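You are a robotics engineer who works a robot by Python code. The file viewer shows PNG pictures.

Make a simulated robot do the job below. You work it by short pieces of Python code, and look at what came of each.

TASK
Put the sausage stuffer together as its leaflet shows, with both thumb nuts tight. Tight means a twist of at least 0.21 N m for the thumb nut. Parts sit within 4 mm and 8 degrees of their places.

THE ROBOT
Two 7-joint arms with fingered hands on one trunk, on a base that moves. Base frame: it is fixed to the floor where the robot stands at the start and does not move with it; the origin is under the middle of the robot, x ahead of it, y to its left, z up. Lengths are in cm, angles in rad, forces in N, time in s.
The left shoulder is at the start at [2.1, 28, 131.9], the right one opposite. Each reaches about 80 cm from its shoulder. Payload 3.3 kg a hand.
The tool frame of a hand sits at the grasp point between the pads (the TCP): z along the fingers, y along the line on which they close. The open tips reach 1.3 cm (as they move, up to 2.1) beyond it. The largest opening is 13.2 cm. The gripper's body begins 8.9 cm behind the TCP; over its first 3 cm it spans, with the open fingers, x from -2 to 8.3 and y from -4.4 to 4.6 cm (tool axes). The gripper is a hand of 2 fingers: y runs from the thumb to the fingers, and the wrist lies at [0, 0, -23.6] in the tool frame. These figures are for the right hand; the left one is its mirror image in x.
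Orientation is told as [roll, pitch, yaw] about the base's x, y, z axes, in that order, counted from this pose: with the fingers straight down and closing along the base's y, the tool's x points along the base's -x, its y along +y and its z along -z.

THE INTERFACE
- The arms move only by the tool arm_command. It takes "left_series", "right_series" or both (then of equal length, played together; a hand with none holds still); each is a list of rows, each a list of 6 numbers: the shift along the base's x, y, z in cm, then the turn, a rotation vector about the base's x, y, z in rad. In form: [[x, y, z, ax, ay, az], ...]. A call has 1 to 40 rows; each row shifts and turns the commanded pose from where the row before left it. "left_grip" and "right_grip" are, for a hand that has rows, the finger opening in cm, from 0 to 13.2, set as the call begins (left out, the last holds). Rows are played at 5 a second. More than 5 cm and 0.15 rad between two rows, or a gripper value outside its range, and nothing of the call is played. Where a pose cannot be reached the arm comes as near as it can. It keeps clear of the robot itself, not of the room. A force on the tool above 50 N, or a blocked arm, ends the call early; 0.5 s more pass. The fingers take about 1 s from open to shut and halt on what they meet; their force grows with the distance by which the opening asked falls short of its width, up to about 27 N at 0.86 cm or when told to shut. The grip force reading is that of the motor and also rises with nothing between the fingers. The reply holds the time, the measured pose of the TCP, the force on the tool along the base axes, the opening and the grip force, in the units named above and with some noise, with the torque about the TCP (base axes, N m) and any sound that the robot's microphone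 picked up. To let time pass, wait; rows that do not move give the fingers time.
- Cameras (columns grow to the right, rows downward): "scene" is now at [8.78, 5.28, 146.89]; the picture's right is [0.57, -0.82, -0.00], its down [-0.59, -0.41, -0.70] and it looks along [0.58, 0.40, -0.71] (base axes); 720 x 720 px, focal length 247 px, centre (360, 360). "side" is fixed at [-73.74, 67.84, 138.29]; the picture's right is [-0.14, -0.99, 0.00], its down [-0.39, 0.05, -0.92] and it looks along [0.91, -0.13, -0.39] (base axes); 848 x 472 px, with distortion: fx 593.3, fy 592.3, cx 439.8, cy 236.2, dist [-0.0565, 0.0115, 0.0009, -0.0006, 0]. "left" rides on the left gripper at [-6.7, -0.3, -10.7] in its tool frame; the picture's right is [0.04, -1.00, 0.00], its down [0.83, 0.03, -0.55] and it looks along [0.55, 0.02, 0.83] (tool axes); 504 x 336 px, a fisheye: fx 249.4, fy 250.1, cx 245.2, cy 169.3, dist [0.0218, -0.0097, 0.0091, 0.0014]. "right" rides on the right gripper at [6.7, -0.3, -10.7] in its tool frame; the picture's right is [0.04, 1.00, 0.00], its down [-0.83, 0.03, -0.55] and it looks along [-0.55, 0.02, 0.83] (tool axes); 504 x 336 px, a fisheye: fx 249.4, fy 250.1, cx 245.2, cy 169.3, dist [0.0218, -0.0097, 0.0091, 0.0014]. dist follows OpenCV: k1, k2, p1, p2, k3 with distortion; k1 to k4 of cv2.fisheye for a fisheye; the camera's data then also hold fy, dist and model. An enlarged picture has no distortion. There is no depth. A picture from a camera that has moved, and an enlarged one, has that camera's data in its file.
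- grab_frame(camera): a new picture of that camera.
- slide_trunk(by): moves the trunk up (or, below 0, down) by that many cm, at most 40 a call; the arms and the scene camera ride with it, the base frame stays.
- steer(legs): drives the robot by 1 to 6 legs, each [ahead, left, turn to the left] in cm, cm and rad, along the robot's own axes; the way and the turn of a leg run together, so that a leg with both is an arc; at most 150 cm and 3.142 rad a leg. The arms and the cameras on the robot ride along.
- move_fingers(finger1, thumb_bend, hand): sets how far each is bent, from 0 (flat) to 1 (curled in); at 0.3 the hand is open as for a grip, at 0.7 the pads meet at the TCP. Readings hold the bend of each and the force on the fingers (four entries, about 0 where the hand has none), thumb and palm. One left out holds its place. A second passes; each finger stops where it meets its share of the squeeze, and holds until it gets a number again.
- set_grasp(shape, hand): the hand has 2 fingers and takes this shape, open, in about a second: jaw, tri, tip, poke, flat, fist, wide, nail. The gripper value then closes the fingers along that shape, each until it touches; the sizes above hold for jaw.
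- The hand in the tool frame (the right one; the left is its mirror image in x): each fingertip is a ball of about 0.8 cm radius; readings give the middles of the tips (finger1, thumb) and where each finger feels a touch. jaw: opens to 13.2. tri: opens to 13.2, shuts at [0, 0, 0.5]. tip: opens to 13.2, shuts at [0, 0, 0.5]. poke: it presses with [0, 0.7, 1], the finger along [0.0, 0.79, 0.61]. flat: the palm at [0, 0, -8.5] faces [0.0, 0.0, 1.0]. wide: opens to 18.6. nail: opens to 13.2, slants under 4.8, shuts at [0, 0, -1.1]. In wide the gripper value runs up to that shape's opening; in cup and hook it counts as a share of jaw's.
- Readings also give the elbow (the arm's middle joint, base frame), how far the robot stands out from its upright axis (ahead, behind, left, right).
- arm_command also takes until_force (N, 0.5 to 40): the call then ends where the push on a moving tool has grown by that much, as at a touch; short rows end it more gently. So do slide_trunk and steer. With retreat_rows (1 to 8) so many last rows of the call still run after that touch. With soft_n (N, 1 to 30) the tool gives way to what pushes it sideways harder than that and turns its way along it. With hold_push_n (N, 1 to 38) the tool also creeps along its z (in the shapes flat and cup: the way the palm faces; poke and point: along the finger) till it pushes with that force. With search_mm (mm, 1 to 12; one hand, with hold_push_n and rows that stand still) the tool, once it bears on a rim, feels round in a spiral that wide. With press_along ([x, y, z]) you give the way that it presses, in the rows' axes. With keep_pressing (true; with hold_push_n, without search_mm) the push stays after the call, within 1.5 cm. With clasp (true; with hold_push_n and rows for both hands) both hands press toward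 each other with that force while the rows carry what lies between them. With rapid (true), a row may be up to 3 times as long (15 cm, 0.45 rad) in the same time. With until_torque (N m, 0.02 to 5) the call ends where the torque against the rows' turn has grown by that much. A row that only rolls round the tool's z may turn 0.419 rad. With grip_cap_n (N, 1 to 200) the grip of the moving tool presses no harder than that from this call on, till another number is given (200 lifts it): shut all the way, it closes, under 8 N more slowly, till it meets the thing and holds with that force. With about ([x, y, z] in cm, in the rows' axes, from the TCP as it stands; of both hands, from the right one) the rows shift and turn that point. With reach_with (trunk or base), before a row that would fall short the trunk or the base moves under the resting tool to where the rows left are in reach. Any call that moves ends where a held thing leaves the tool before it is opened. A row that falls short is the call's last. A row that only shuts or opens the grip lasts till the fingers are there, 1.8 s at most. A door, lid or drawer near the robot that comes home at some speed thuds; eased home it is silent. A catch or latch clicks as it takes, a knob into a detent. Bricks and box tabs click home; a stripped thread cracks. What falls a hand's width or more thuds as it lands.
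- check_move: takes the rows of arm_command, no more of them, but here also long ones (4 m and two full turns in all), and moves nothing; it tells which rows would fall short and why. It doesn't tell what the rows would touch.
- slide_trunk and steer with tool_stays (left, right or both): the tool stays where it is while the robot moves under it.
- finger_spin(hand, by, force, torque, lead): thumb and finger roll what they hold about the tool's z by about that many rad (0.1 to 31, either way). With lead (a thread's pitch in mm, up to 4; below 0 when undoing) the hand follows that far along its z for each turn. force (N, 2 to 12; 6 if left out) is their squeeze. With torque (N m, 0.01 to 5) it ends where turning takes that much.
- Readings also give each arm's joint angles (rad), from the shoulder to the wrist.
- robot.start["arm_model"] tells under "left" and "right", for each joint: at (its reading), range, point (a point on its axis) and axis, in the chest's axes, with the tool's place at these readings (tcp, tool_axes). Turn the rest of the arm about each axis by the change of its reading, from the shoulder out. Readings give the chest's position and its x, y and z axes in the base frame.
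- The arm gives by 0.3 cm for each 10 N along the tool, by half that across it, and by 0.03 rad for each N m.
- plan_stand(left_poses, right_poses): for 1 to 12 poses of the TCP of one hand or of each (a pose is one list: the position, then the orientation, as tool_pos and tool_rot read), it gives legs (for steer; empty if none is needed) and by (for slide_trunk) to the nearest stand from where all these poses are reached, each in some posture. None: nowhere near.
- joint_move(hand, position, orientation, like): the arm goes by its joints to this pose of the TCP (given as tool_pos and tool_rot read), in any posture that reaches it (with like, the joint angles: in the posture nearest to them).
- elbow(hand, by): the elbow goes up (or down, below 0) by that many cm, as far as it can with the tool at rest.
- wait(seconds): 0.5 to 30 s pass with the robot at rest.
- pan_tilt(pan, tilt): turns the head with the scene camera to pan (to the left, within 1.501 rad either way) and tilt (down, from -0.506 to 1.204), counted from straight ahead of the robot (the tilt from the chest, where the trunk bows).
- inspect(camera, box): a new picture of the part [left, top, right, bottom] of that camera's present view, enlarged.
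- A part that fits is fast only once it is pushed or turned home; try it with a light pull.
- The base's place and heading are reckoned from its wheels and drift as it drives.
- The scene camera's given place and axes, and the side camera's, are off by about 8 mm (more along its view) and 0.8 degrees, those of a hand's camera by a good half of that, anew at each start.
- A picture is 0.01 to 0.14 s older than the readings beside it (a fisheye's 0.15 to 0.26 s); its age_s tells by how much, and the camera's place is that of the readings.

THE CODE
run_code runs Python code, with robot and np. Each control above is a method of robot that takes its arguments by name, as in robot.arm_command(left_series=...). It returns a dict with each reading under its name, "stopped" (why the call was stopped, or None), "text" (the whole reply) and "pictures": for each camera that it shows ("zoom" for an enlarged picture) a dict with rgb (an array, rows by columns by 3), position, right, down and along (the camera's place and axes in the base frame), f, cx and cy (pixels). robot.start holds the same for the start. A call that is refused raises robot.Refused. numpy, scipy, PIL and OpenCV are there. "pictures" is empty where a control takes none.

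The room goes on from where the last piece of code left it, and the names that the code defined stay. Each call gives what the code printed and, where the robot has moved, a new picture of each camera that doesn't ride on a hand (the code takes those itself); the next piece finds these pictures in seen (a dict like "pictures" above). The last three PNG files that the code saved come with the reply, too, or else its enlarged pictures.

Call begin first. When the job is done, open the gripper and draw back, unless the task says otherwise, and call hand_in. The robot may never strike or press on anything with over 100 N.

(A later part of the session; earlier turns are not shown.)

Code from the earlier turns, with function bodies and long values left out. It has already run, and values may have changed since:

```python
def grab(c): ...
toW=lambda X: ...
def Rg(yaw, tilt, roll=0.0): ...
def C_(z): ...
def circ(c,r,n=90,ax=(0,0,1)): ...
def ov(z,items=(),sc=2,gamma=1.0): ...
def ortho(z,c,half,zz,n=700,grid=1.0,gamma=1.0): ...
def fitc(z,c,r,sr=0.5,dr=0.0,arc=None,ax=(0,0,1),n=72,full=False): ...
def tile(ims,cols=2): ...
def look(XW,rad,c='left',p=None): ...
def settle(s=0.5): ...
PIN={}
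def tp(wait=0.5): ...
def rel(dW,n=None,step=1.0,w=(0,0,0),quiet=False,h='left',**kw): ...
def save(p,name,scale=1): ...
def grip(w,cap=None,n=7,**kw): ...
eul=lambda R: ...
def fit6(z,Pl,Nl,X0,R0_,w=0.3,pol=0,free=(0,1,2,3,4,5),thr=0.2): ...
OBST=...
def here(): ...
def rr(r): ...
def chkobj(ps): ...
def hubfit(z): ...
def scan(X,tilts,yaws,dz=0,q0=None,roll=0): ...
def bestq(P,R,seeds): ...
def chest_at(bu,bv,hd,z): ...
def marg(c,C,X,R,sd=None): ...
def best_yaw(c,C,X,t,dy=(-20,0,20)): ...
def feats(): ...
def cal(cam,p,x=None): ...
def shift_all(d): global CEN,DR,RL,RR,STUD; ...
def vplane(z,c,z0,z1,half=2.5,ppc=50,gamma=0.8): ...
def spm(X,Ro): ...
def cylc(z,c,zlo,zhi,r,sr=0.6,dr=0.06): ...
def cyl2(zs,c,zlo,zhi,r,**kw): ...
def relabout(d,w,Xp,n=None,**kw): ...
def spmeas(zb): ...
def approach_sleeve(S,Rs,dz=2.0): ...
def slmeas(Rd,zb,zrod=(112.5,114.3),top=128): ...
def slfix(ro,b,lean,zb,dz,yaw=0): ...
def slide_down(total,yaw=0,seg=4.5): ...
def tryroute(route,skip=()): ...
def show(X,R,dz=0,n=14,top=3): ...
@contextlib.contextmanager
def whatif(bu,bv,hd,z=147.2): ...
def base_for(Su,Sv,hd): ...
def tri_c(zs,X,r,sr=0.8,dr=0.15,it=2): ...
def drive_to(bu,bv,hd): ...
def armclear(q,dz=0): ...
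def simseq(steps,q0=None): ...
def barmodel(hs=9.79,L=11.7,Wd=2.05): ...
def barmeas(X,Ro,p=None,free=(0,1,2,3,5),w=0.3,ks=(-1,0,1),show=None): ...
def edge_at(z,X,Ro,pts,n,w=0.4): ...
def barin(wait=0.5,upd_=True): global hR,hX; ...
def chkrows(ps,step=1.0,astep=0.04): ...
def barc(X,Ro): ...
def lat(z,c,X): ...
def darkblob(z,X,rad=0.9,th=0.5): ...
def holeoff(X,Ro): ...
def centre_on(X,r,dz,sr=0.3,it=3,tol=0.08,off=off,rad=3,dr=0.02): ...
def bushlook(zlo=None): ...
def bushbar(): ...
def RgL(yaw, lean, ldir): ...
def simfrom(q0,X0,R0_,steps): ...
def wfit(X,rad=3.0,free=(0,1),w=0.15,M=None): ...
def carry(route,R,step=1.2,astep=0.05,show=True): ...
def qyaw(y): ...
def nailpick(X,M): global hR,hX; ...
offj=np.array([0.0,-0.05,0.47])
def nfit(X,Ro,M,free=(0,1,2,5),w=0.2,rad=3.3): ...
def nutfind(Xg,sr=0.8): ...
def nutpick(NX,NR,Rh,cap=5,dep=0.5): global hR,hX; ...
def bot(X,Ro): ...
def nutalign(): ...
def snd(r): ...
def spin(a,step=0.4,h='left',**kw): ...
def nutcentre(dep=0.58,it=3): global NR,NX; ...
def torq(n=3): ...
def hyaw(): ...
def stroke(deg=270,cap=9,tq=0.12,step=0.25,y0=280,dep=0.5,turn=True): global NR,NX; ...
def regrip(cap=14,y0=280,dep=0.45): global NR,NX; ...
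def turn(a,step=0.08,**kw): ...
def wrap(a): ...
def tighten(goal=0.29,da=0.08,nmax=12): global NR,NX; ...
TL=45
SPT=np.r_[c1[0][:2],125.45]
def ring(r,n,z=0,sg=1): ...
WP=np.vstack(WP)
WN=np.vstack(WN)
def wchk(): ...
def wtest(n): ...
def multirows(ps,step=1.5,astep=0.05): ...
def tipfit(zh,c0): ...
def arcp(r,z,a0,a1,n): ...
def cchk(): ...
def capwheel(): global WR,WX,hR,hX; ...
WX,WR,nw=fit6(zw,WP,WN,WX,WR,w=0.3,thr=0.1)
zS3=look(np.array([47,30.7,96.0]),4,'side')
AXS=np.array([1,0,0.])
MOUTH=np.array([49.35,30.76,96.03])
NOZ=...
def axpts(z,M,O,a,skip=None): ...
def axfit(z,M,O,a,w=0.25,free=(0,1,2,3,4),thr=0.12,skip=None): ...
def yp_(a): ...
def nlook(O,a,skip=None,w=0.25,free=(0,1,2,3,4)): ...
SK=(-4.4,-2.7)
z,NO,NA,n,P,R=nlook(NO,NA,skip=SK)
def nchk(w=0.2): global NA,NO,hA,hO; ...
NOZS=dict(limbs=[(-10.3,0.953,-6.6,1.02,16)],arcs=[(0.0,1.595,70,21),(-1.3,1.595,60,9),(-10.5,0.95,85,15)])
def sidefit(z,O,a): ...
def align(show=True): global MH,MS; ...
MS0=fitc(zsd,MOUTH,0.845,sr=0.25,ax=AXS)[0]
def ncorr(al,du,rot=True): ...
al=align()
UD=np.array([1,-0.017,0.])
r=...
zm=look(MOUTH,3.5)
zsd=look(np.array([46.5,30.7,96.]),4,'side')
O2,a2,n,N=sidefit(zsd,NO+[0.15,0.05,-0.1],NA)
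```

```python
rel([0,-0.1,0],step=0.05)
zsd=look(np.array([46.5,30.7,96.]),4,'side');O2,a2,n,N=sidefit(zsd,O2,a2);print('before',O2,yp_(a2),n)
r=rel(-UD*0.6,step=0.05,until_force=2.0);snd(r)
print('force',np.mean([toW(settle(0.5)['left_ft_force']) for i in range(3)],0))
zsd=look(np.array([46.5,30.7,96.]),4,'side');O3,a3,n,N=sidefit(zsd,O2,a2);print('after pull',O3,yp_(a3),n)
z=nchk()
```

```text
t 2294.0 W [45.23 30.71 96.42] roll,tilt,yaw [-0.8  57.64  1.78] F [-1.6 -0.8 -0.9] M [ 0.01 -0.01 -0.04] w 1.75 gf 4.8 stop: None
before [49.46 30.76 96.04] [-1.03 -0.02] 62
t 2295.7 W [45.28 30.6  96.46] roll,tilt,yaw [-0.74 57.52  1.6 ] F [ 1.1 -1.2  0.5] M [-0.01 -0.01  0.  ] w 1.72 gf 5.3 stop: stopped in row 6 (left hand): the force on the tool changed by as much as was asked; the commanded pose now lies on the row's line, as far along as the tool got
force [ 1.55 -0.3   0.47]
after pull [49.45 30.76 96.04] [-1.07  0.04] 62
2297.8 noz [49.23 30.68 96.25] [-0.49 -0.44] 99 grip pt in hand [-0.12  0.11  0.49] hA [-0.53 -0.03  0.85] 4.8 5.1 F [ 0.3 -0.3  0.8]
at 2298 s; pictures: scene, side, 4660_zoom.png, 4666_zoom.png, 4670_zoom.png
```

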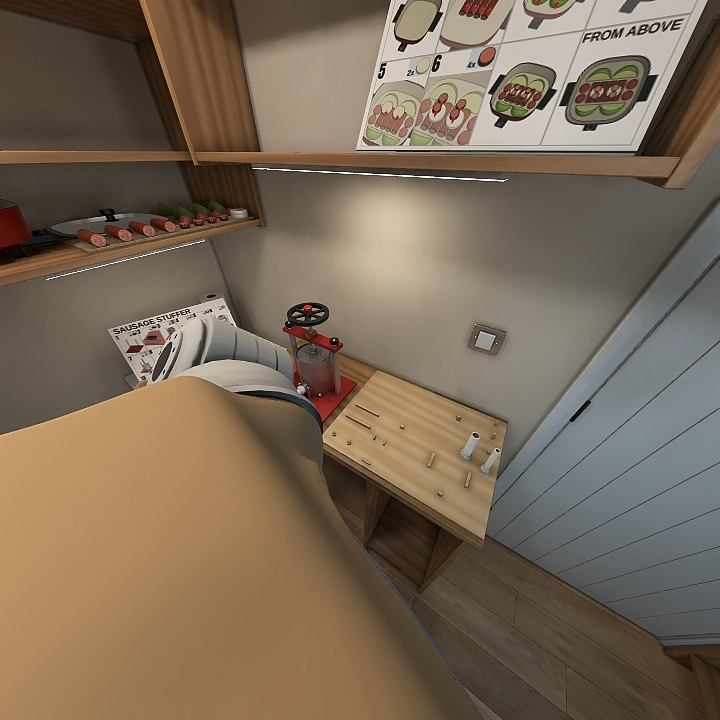

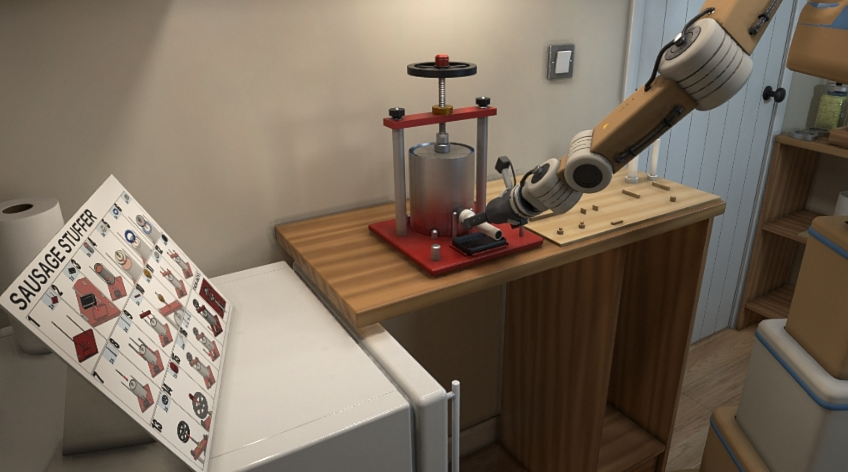

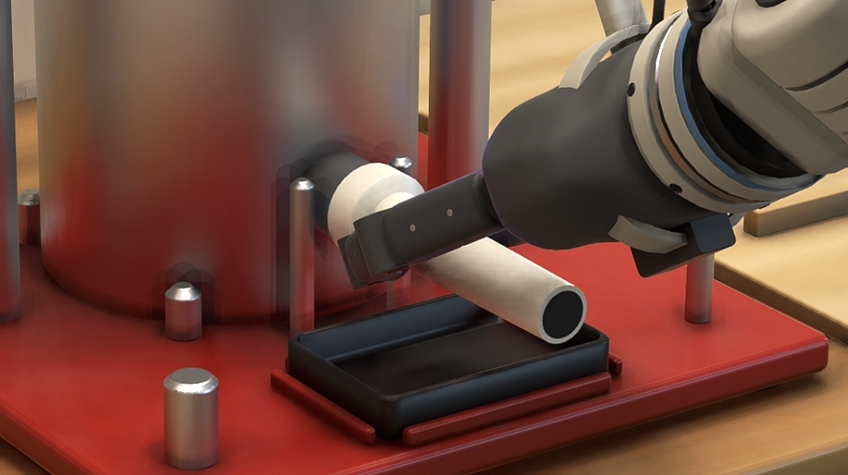

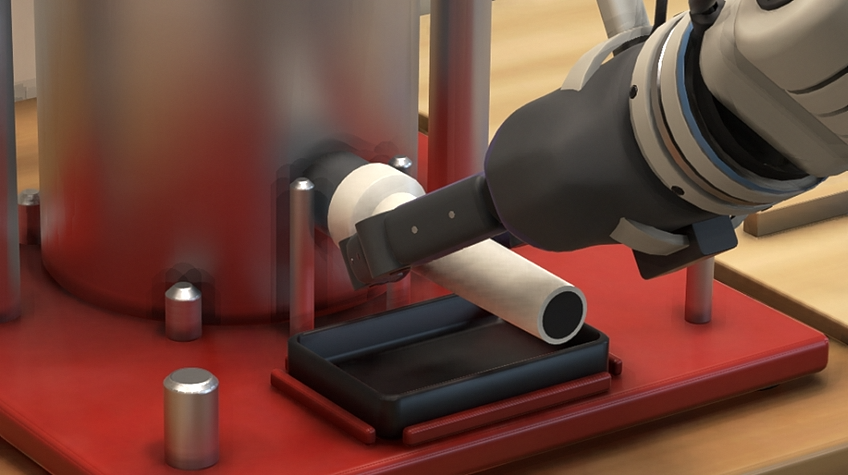

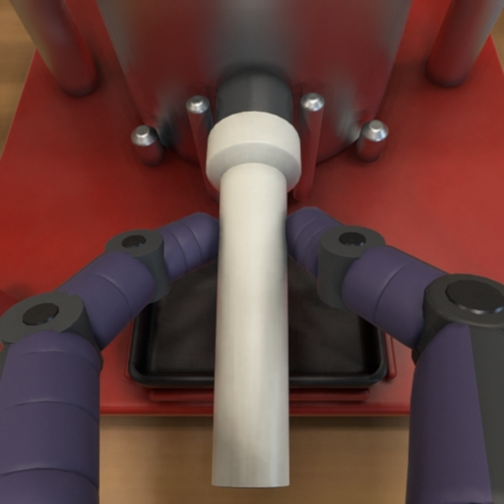

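```python
rel(UD*0.08,n=1,quiet=True)
grip(2.7,n=5);settle(1)
zsd=look(np.array([46.5,30.7,96.]),4,'side');O3,a3,n,N=sidefit(zsd,O2,a2);print('released',O3,yp_(a3),n)
assert abs(yp_(a3)[1])<1.5
grip(4.0,n=4)
rel([-0.8,0,5.5],step=0.7,until_force=3)
zsd=look(np.array([46.5,30.7,96.]),4,'side');O3,a3,n,N=sidefit(zsd,O2,a2);print('clear',O3,yp_(a3),n)
save(ov(zsd,[],sc=1.6),'a.png')
print(PIN['gL'],PIN['gR'])
GL=np.array([44.36,40.98,94.15]);GR=np.array([44.16,20.78,94.16]);T3=32
st=[(np.array([43,34,106.]),Rg(20,45)),(np.array([44.2,40.8,105.5]),Rg(42,T3)),(np.array([44.2,40.8,100.5]),Rg(42,T3)),(np.array([44.2,40.8,108]),Rg(42,T3)),(np.array([44.2,20.7,108]),Rg(25,T3)),(np.array([44.2,20.7,100.5]),Rg(25,T3))]
simseq([(x,R,0) for x,R in st]);chkrows(st,2,0.1)
```

```text
t 2300.3 W [45.08 30.66 96.5 ] roll,tilt,yaw [-0.74 57.58  1.78] F [-0.6 -0.4 -0.9] M [ 0.   -0.02  0.  ] w 2.72 gf 0.1 stop: None
  fingers [0.0, 0.1, 0.0, 0.1, 0.1, 0.0] [[-0.03, 2.21, 0.5], [0.0, -2.14, 0.54]]
released [49.45 30.76 96.04] [-1.05  0.02] 58
t 2302.7 W [45.08 30.66 96.51] roll,tilt,yaw [-0.74 57.58  1.78] F [-0.6 -0.2  0.5] M [ 0.01 -0.04 -0.03] w 3.93 gf 0.0 stop: None
  fingers [0.1, 0.0, 0.1, 0.0, 0.1, 0.1] [[0.02, 2.81, 0.53], [0.02, -2.96, 0.47]]
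t 2305.4 W [ 44.53  30.65 102.13] roll,tilt,yaw [-0.8  57.58  1.72] F [0.1 0.1 0.9] M [-0.02 -0.    0.01] w 3.95 gf 0.0 stop: None
clear [49.46 30.76 96.03] [-1.01 -0.04] 62
[44.32 40.94 94.15] [44.16 20.81 94.16]
[ 43.  34. 106.] 0 [-0.57  0.25  1.38  1.65 -0.89 -0.56  2.34] m 0.30 (13.0, 'counter') elbow [  6.18  14.88 123.87]
[ 44.2  40.8 105.5] 0 [-0.29  0.49  1.5   1.36 -0.91 -1.06  2.39] m 0.50 (9.4, 'wheel') elbow [ 15.88  16.33 123.98]
[ 44.2  40.8 100.5] 0 [-0.33  0.47  1.36  1.23 -0.67 -0.9   2.29] m 0.61 (9.4, 'wheel') elbow [ 15.01  16.16 123.77]
[ 44.2  40.8 108. ] 0 [-0.13  0.49  1.65  1.42 -0.97 -1.24  2.25] m 0.50 (9.4, 'wheel') elbow [ 18.67  14.48 123.17]
[ 44.2  20.7 108. ] 0 [ 0.49 -0.07  1.87  2.11 -0.92 -1.56  1.5 ] m 0.34 (9.1, 'wheel') elbow [ 24.88  -7.17 121.18]
[ 44.2  20.7 100.5] 0 [-0.21 -0.01  1.23  1.87 -0.74 -1.12  2.16] m 0.31 (13.9, 'wheel') elbow [ 10.13   3.71 118.65]
31 rows: every row is in reach
at 2305 s; pictures: scene, side, a.png
```

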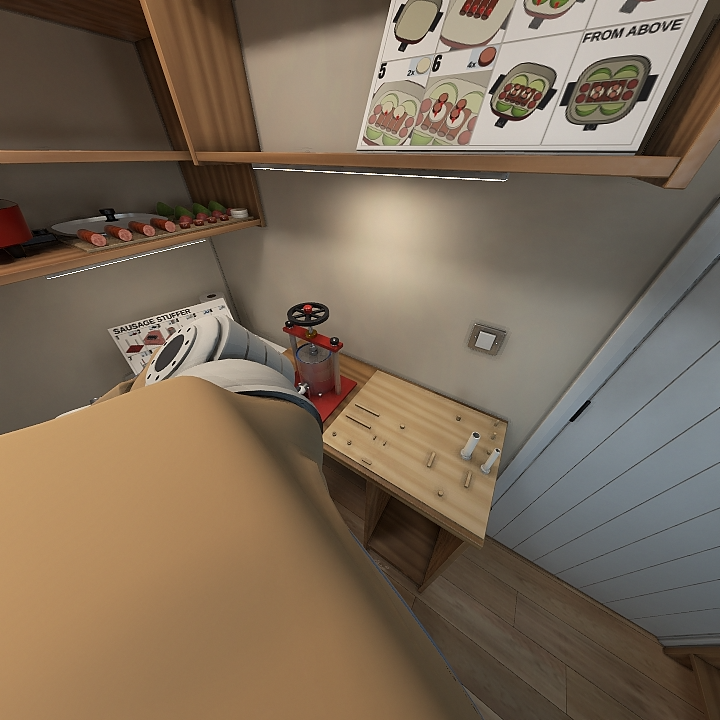

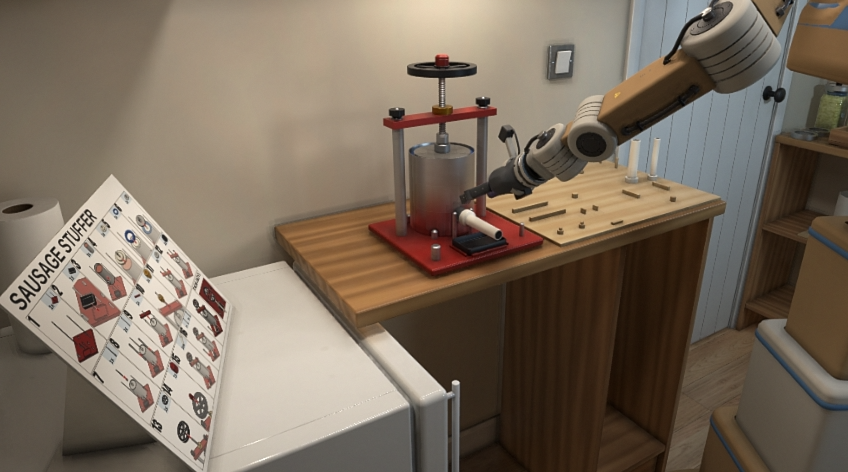

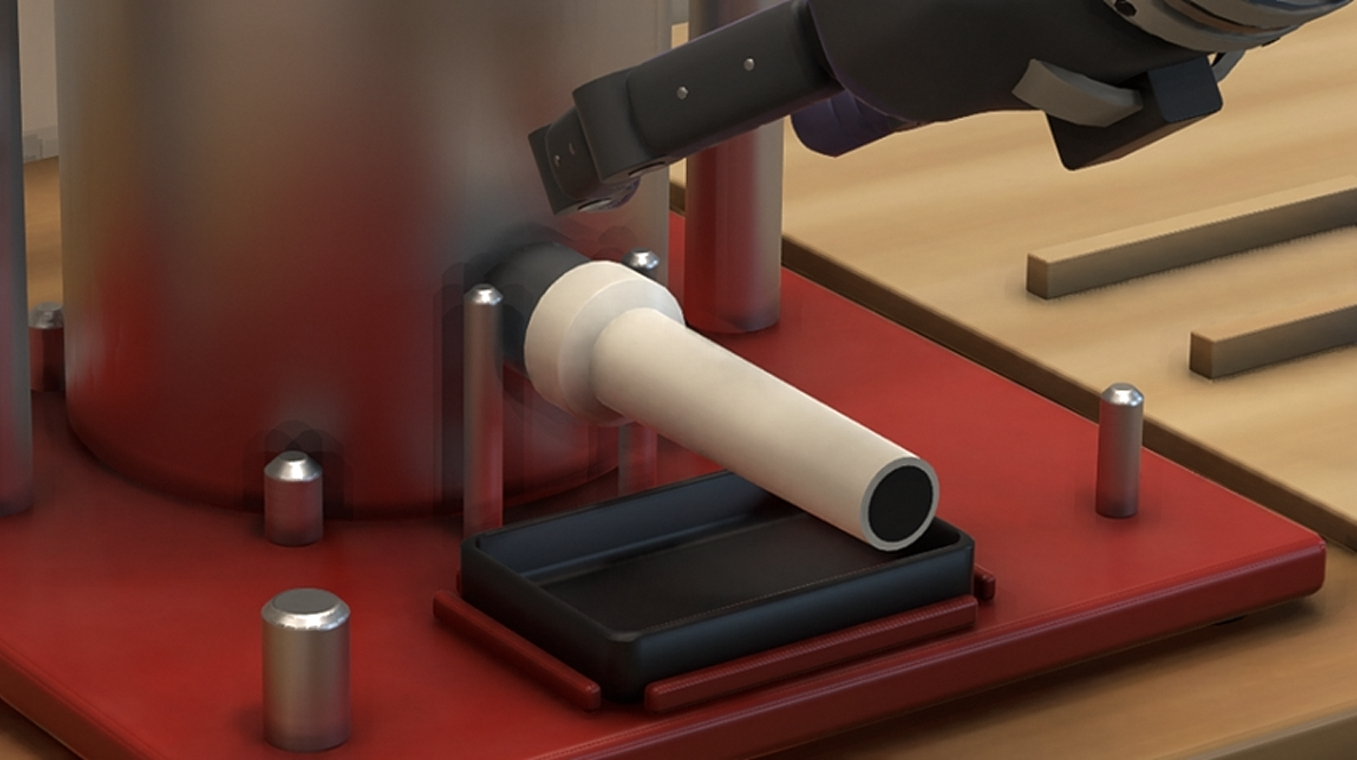

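```python
for k in range(4): OBST['noz%d'%k]=((39.5+3*k,30.9),1.6,97.7)
carry(st[:2],None,step=1.8,astep=0.08)
P,R=tp(0.5);zg1=look(GL,2.5);print(P,toW(C_(zg1)['position']))
carry([(np.array([44.2,40.8,108]),Rg(42,T3)),(np.array([45,30,108]),Rg(33,T3)),(np.array([44.0,20.7,105.5]),Rg(22,T3))],None,step=1.8,astep=0.08)
P,R=tp(0.5);zg2=look(GR,2.5);print(P,toW(C_(zg2)['position']))
save(tile([ortho(zg1,GL[:2],1.8,94.15,n=600,grid=0.5),ortho(zg2,GR[:2],1.8,94.16,n=600,grid=0.5)]),'a.png')
print(fitc(zg1,GL,0.62,sr=0.4,dr=0.08),fitc(zg1,GL-[0,0,0.25],0.85,sr=0.4,dr=0.08),fitc(zg2,GR,0.25,sr=0.4,dr=0.06),fitc(zg2,GR-[0,0,0.25],0.45,sr=0.4,dr=0.06))
```

```text
t 2306.9 W [ 42.92  33.91 105.92] roll,tilt,yaw [ 0.17 45.26 19.71] F [ 0.5 -0.1  0.7] M [0.02 0.01 0.03] w 3.95 gf 0.0 stop: None
q [-0.92  0.37  1.06  1.7  -0.55 -0.38  2.62] margin [0.24 0.77 1.51 0.81 0.92 1.62 0.38] elbow [  3.36  20.2  130.61] chest z 147.34
t 2308.5 W [ 44.12  40.88 105.34] roll,tilt,yaw [-0.17 31.68 42.  ] F [ 0.4 -1.   0.4] M [ 0.02 -0.04  0.  ] w 3.95 gf 0.0 stop: None
q [-0.5   0.56  1.37  1.36 -0.98 -0.89  2.71] margin [0.65 0.96 1.2  1.15 0.49 1.12 0.29] elbow [ 13.83  19.44 126.73] chest z 147.33
[ 44.12  40.72 105.37] [ 44.12  40.19 117.88]
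t 2309.8 W [ 44.19  40.79 108.05] roll,tilt,yaw [ 0.34 32.09 42.06] F [-0.1 -0.1  0.4] M [-0.01 -0.04  0.01] w 3.95 gf 0.0 stop: None
q [-0.38  0.55  1.51  1.41 -1.11 -1.05  2.67] margin [0.77 0.95 1.06 1.1  0.35 0.96 0.33] elbow [ 15.53  18.8  125.8 ] chest z 147.26
t 2311.7 W [ 45.05  30.11 107.96] roll,tilt,yaw [-0.46 32.03 33.06] F [-0.3 -1.1  1. ] M [-0.    0.02  0.  ] w 3.98 gf 0.0 stop: None
q [ 0.26  0.3   1.87  1.75 -1.48 -1.51  2.24] margin [ 1.42  0.7   0.69  0.76 -0.01  0.5   0.76] elbow [ 24.52   5.42 121.02] chest z 147.29
t 2314.0 W [ 44.21  20.7  105.76] roll,tilt,yaw [ 0.4  31.97 22.  ] F [-0.4  0.1 -0.5] M [ 0.01 -0.04  0.03] w 3.98 gf 0.1 stop: None
q [ 0.5  -0.01  2.    2.02 -1.23 -1.5   1.63] margin [1.65 0.39 0.56 0.5  0.23 0.5  1.37] elbow [ 25.82  -5.78 121.28] chest z 147.39
[ 44.09  20.67 105.66] [ 43.89  20.1  118.17]
(array([44.25, 40.76, 94.15]), 0.664, 52) (array([44.13, 40.78, 93.9 ]), 0.744, 29) (array([44.04, 20.84, 94.16]), 0.236, 42) (array([44.04, 20.73, 93.91]), 0.382, 32)
at 2315 s; pictures: scene, side, a.png
```

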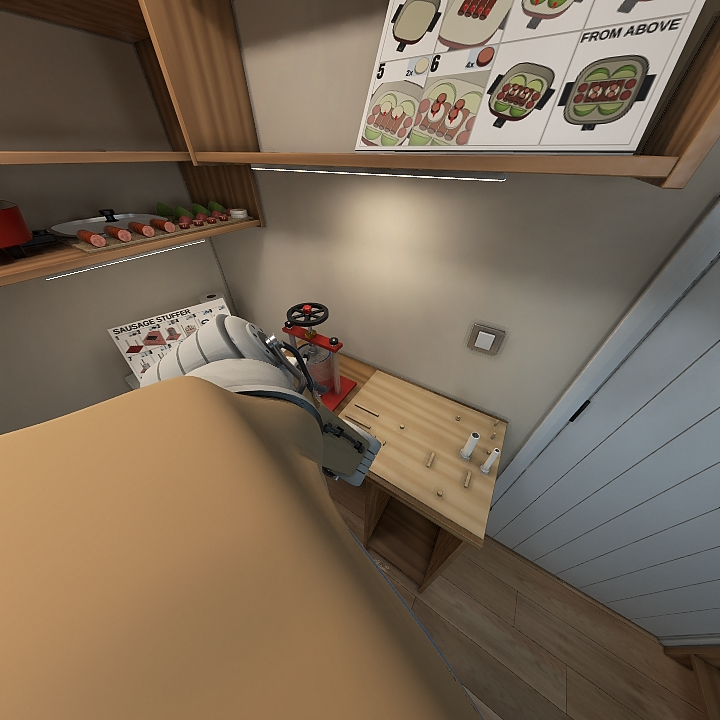

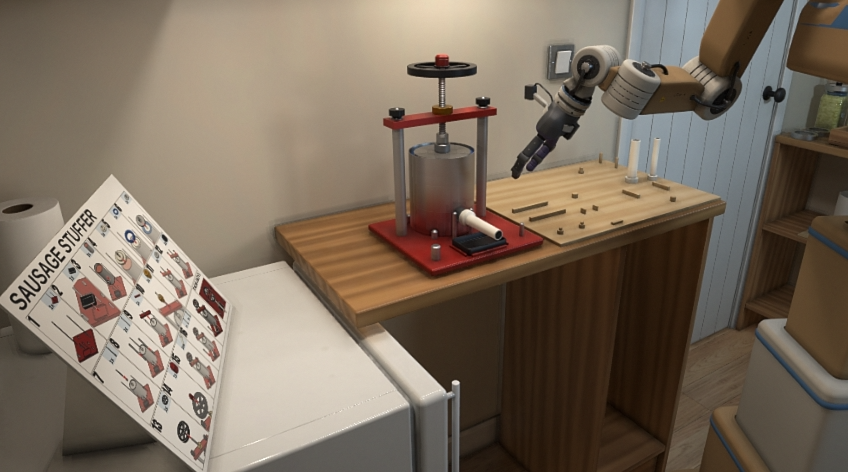

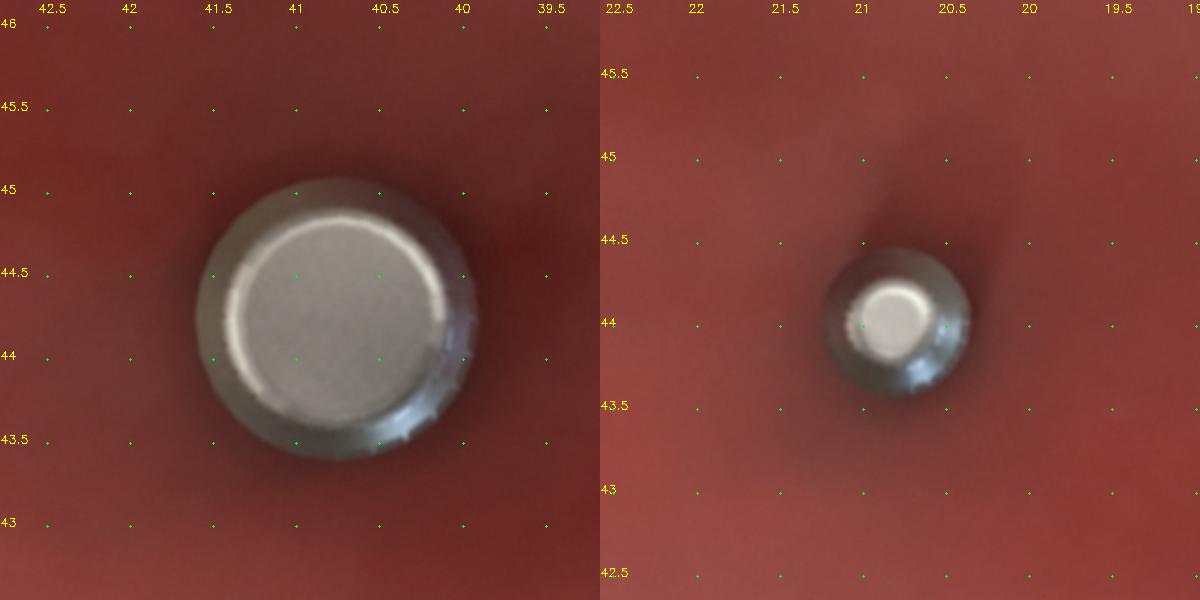

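```python
GL=np.array([44.24,40.76,94.15]);GR=np.array([44.03,20.81,94.16])
up=[(np.array([49,10,108.]),Rg(12,40)),(np.array([61,3,115.]),Rg(5,TL)),(np.array([64,12,125.]),Rg(15,TL)),(np.array([62,20,130.]),Rg(27,TL)),(np.array([57.1,30.25,129.5]),Rg(30,TL))]
simseq([(x,R,0) for x,R in up])
if chkrows(up,2.2,0.1):
    carry(up,None,step=2.2,astep=0.1)
    grip(0.3,cap=5,n=5)
    P,R=tp(0.5);zw=look(WX,8);m=np.linalg.norm(WP[:,:2],axis=1)>2.8;WX,WR,nw=fit6(zw,WP[m],WN[m],WX,WR,w=0.3,free=(0,1,2,5),thr=0.1);print(WX,eul(WR),nw,P+R@offj)
    save(ov(look(SPT+[0,0,1],3,'side'),[],sc=1.5),'a.png')
```

```text
[ 49.  10. 108.] 0 [ 0.02 -0.19  1.25  2.16 -0.9  -1.25  2.01] m 0.15 (14.4, 'wheel') elbow [ 13.21  -4.42 118.43]
[ 61.   3. 115.] 0 [ 0.09  0.25  0.72  1.98 -0.84 -1.34  2.41] m 0.36 (15.3, 'bar0') elbow [ 22.07   3.9  120.08]
[ 64.  12. 125.] 0 [ 0.5   0.27  1.    1.92 -0.76 -1.68  2.  ] m 0.33 (14.8, 'wheel') elbow [ 31.07  -0.43 124.21]
[ 62.  20. 130.] 0 [ 0.47  0.47  0.95  1.93 -0.42 -1.8   1.89] m 0.21 (14.5, 'wheel') elbow [ 32.19   5.01 126.01]
[ 57.1   30.25 129.5 ] 0 [ 0.45  0.52  1.24  1.89 -0.26 -1.76  1.48] m 0.22 (12.5, 'wheel') elbow [ 31.79   7.28 126.46]
32 rows: every row is in reach
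t 2316.7 W [ 48.87   9.88 107.91] roll,tilt,yaw [ 0.29 40.05 11.97] F [ 0.3 -0.3 -0.6] M [ 0.02 -0.02  0.02] w 3.98 gf 0.1 stop: None
q [ 0.13 -0.26  1.38  2.19 -0.94 -1.27  1.89] margin [1.28 0.15 1.19 0.33 0.52 0.73 1.11] elbow [ 14.75  -7.51 118.78] chest z 147.26
t 2318.7 W [ 60.95   2.98 115.08] roll,tilt,yaw [-0.11 44.81  4.98] F [-0.9  0.1 -0.8] M [ 0.04 -0.03 -0.01] w 3.98 gf 0.0 stop: None
q [ 0.13  0.11  0.76  2.02 -0.53 -1.39  2.  ] margin [1.28 0.51 1.81 0.49 0.93 0.62 1.  ] elbow [ 21.18   0.2  119.12] chest z 147.27
t 2320.6 W [ 64.06  12.05 124.98] roll,tilt,yaw [-0.11 44.92 14.67] F [-0.3  0.6 -0.3] M [-0.   -0.01 -0.01] w 3.98 gf 0.1 stop: None
q [ 0.47  0.26  0.96  1.96 -0.57 -1.68  1.85] margin [1.63 0.66 1.61 0.56 0.9  0.33 1.15] elbow [ 30.68  -0.07 123.4 ] chest z 147.3
t 2322.7 W [ 62.05  19.97 129.87] roll,tilt,yaw [-0.06 45.09 27.39] F [-0.1 -0.8  0.1] M [-0.02 -0.02 -0.03] w 3.98 gf 0.0 stop: None
q [ 0.5   0.45  0.98  1.95 -0.5  -1.82  1.92] margin [1.65 0.85 1.58 0.56 0.97 0.19 1.08] elbow [ 32.89   4.89 125.99] chest z 147.25
t 2324.5 W [ 57.16  30.32 129.54] roll,tilt,yaw [-0.23 44.81 29.85] F [-0.7 -0.5  0.7] M [-0.02 -0.04 -0.01] w 3.98 gf 0.0 stop: None
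q [ 0.56  0.51  1.34  1.9  -0.53 -1.8   1.59] margin [1.71 0.91 1.23 0.61 0.94 0.21 1.41] elbow [ 33.68   6.1  127.36] chest z 147.3
t 2326.6 W [ 57.14  30.32 129.55] roll,tilt,yaw [-0.29 44.81 29.85] F [ 0.6 -0.7 -0.2] M [-0.01 -0.02  0.  ] w 0.27 gf 0.1 stop: None
  fingers [0.1, 0.0, 0.0, 0.0, 0.0, 0.1] [[0.03, 0.91, 0.57], [-0.04, -1.05, 0.47]]
[ 57.77  30.52 124.25] [ -0.22   0.13 150.16] 133 [ 57.46  30.34 129.19]
at 2327 s; pictures: scene, side, a.png
```

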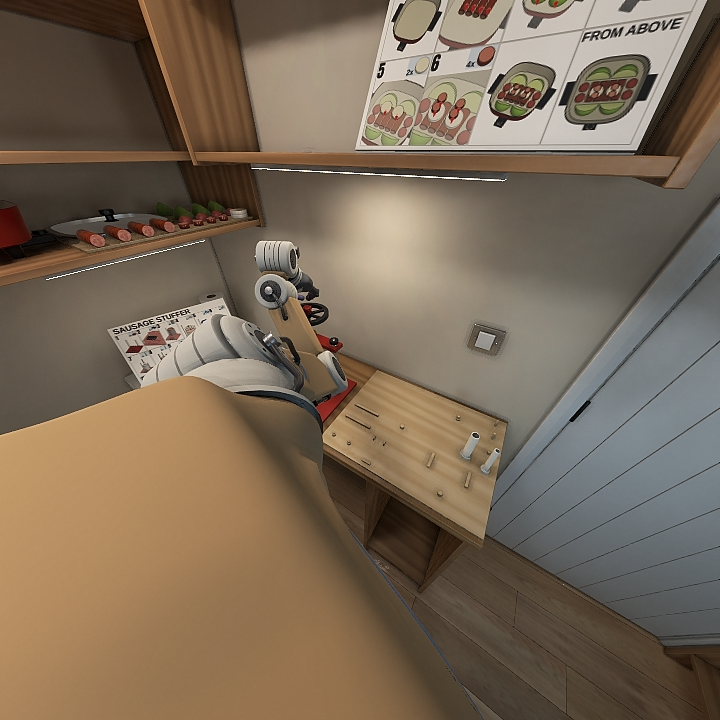

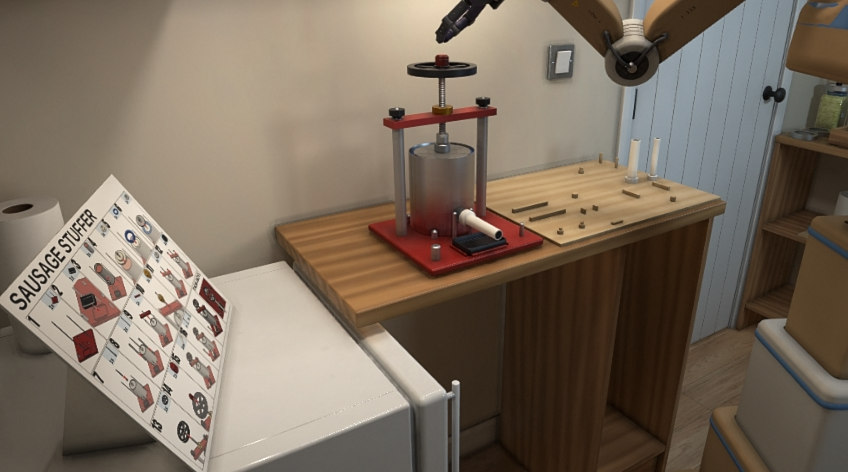

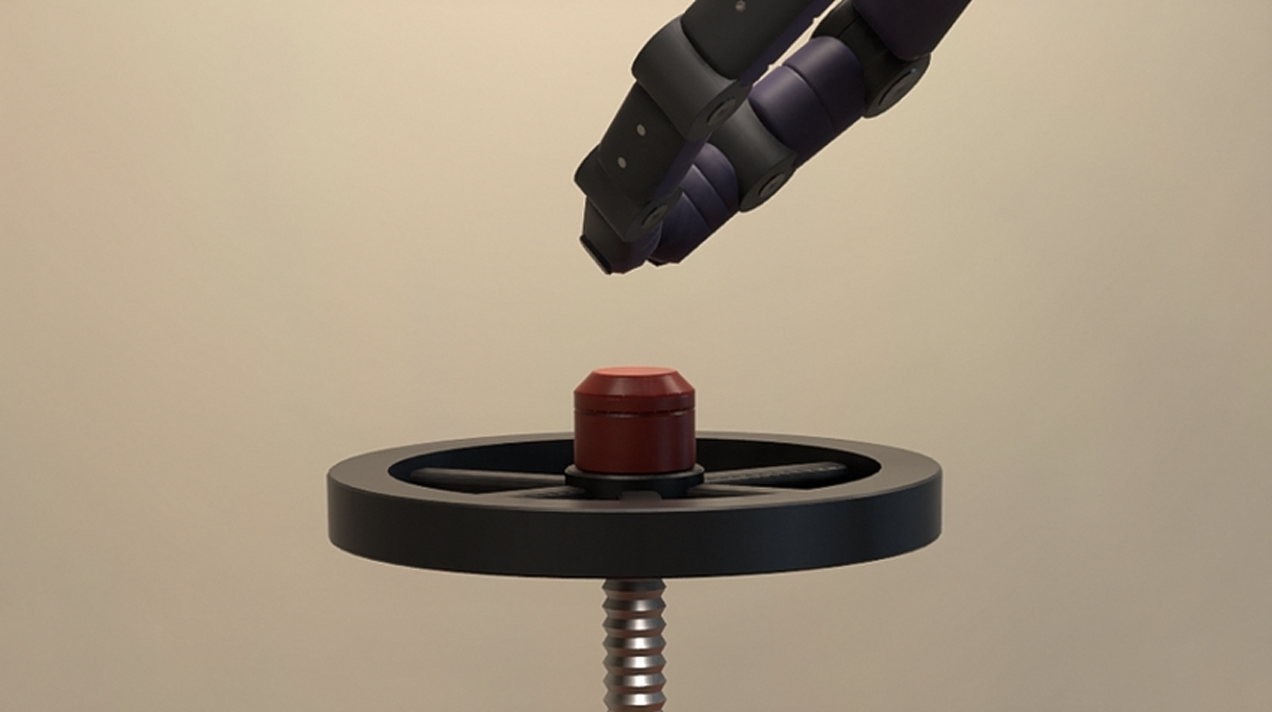

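```python
zb=look(SPT+[0,0,1],3,'side')
grip(0.0,cap=8,n=4)
r=rel([0.05,0.03,-1.5],step=0.3,until_force=3)
if not r['stopped']: r=rel([0,0,-1.2],step=0.06,until_force=6.5)
snd(r);print(toW(settle(0.5)['left_ft_force']))
zp=look(SPT+[0,0,1],3,'side')
r=rel([0,0,3.0],step=0.5);snd(r)
za=look(SPT+[0,0,1],3,'side')
P,R=tp(0.5);zw=look(WX,8);WX,WR,nw=fit6(zw,WP[m],WN[m],WX,WR,w=0.3,free=(0,1,2,5),thr=0.1);print(WX,eul(WR),nw)
save(np.hstack([zb['rgb'][100:470,220:630],zp['rgb'][100:470,220:630],za['rgb'][100:470,220:630]]),'a.png',1.5)
```

```text
t 2328.1 W [ 57.14  30.32 129.56] roll,tilt,yaw [-0.29 44.81 29.85] F [-0.1  0.5  0.3] M [-0.03  0.    0.02] w 0.0 gf 7.9 stop: None
  fingers [0.0, 0.0, 0.0, 0.0, 0.0, 0.0] [[0.04, 0.6, 0.55], [-0.02, -0.6, 0.41]]
t 2329.6 W [ 57.31  30.23 128.07] roll,tilt,yaw [-0.29 44.81 29.85] F [ 1.  -1.1  0.3] M [-0.01  0.    0.01] w 0.0 gf 7.7 stop: None
t 2333.5 W [ 57.11  30.19 127.59] roll,tilt,yaw [-0.23 45.21 29.91] F [0.6 0.5 2.7] M [-0.01 -0.01  0.02] w 0.0 gf 8.5 stop: stopped in row 17 (left hand): the force on the tool changed by as much as was asked; the commanded pose now lies on the row's line, as far along as the tool got
[0.07 0.41 2.5 ]
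t 2335.5 W [ 57.27  30.24 130.51] roll,tilt,yaw [-0.11 45.15 29.97] F [-0.2 -0.   0.1] M [ 0.01 -0.    0.01] w 0.0 gf 8.2 stop: None
[ 57.69  30.51 124.27] [ -0.22   0.13 150.09] 132
at 2336 s; pictures: scene, side, a.png
```

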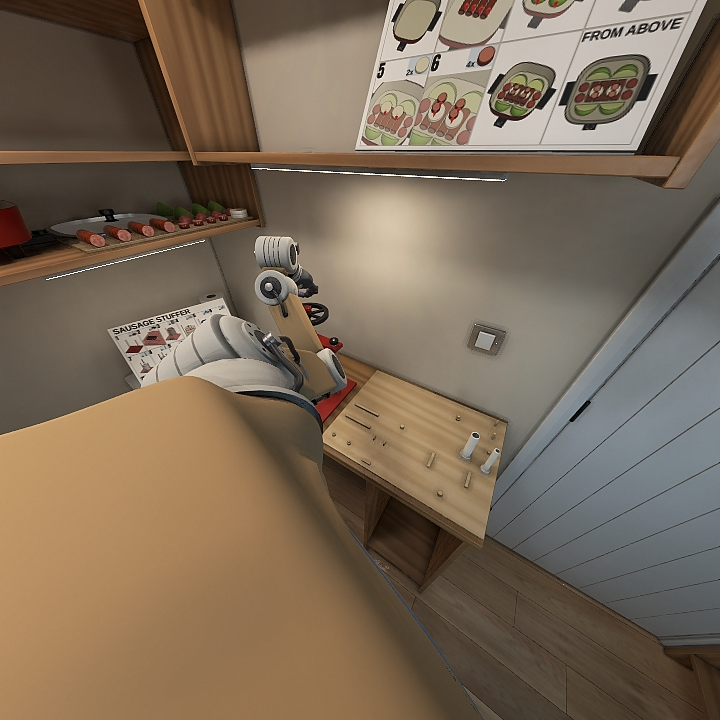

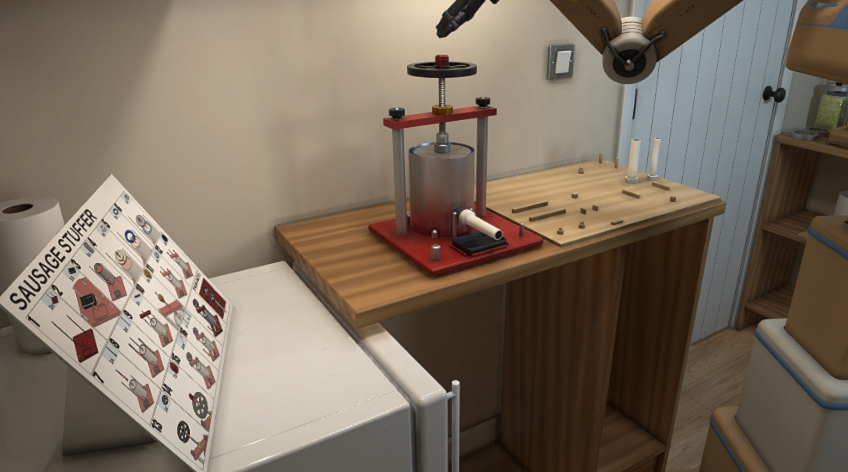

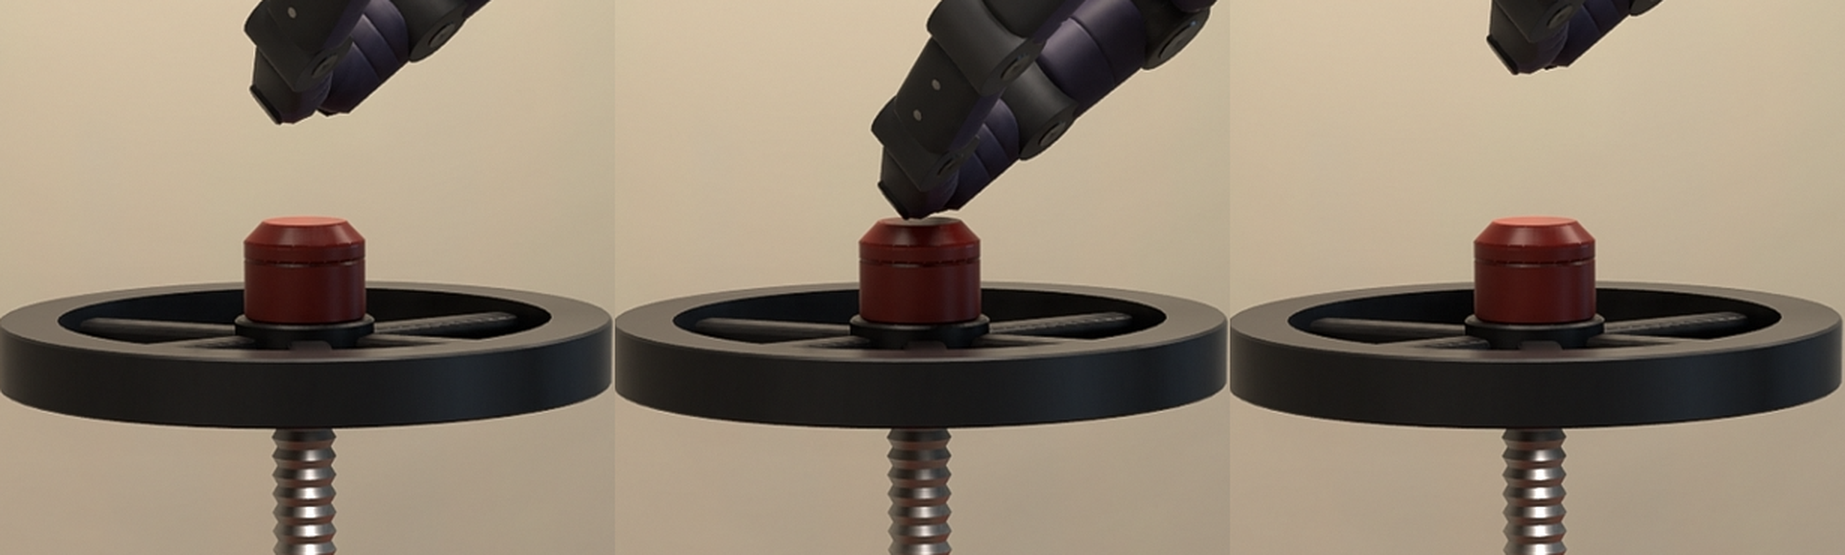

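```python
grip(3.8,cap=200,n=4)
KT=np.array([58.1,-27.55,101.2]);TT=np.array([56.2,-33.55,101.1]);Rk=Rg(-45,T3)
dn=[(np.array([62,20,130.5]),Rg(27,TL)),(np.array([64,10,125.]),Rg(13,TL)),(np.array([61,-6,114.]),Rg(-12,42)),(np.array([58.0,-27.2,106.]),Rk)]
simseq([(x,R,0) for x,R in dn]+[(KT-[0,0,1],Rk,0)])
if chkrows(dn,2.2,0.1):
    carry(dn,None,step=2.2,astep=0.1)
    P,R=tp(0.5);p=grab('left');zk1=look(KT,3,p=p);zt1=look(TT,3,p=p);print(P,toW(C_(zk1)['position']))
    zsd=look((KT+TT)/2-[0,0,5],6,'side')
    save(tile([ortho(zk1,KT[:2],2.2,101.2,n=700,grid=0.5,gamma=0.9),ortho(zt1,TT[:2],2.2,101.1,n=700,grid=0.5)]),'a.png');save(np.hstack([vplane(zsd,KT[:2],89,103,half=3,ppc=60),vplane(zsd,TT[:2],89,103,half=3,ppc=60)]),'b.png')
```

```text
t 2337.6 W [ 57.27  30.24 130.46] roll,tilt,yaw [-0.11 45.15 29.97] F [-1.2  0.5  0. ] M [ 0.01 -0.03 -0.03] w 3.88 gf 0.1 stop: None
  fingers [0.1, 0.0, 0.0, 0.0, 0.0, 0.0] [[-0.01, 2.77, 0.6], [0.03, -2.76, 0.38]]
[ 62.   20.  130.5] 0 [ 0.43  0.5   0.88  1.95 -0.24 -1.81  1.8 ] m 0.19 (13.4, 'wheel') elbow [ 31.97   6.24 125.88]
[ 64.  10. 125.] 0 [ 0.38  0.29  0.77  1.98 -0.19 -1.67  1.69] m 0.21 (15.2, 'wheel') elbow [ 29.19   1.35 122.78]
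[ 61.  -6. 114.] 0 [ 0.28 -0.1   0.72  1.97 -0.24 -1.44  1.38] m 0.30 (17.0, 'wheel') elbow [ 21.72  -7.38 119.99]
[ 58.  -27.2 106. ] 0 [ 0.41  0.06  0.24  1.43 -0.76 -1.26  1.87] m 0.29 (14.8, 'nzK') elbow [ 26.89  -6.47 121.88]
[ 58.1  -27.55 100.2 ] 0 [ 0.4   0.2  -0.03  1.24 -0.61 -0.98  1.95] m 0.51 (9.4, 'nzK') elbow [ 28.31  -3.29 122.2 ]
32 rows: every row is in reach
t 2339.2 W [ 62.01  19.97 130.4 ] roll,tilt,yaw [ 0.17 44.81 26.76] F [-0.5 -0.8 -0.2] M [ 0.03 -0.   -0.02] w 3.88 gf 0.1 stop: None
q [ 0.5   0.46  0.96  1.96 -0.45 -1.84  1.88] margin [1.65 0.86 1.6  0.56 1.02 0.17 1.12] elbow [ 32.9    4.63 126.08] chest z 147.3
t 2340.9 W [ 63.92  10.02 125.14] roll,tilt,yaw [ 0.52 45.03 12.95] F [-0.  -0.8  0. ] M [-0.04  0.02  0.01] w 3.88 gf 0.0 stop: None
q [ 0.45  0.24  0.9   2.   -0.52 -1.7   1.85] margin [1.61 0.64 1.67 0.52 0.94 0.31 1.15] elbow [ 30.14  -0.56 123.03] chest z 147.35
t 2343.9 W [ 61.    -6.06 114.04] roll,tilt,yaw [ -0.74  42.   -11.8 ] F [-0.6  1.1  0.6] M [ 0.02 -0.02 -0.02] w 3.88 gf 0.1 stop: None
q [ 0.32 -0.11  0.84  1.97 -0.59 -1.45  1.61] margin [1.47 0.29 1.72 0.54 0.87 0.56 1.39] elbow [ 22.63  -7.86 120.38] chest z 147.23
t 2346.5 W [ 58.05 -27.12 105.94] roll,tilt,yaw [  0.57  31.97 -45.21] F [0.2 0.1 0.8] M [-0.01  0.02 -0.02] w 3.87 gf 0.2 stop: None
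q [ 0.38 -0.03  0.3   1.5  -0.59 -1.32  1.63] margin [1.53 0.37 2.26 1.02 0.88 0.69 1.37] elbow [ 25.03  -7.82 121.37] chest z 147.3
[ 57.88 -27.07 105.78] [ 57.27 -27.12 118.29]
at 2347 s; pictures: scene, side, a.png, b.png
```

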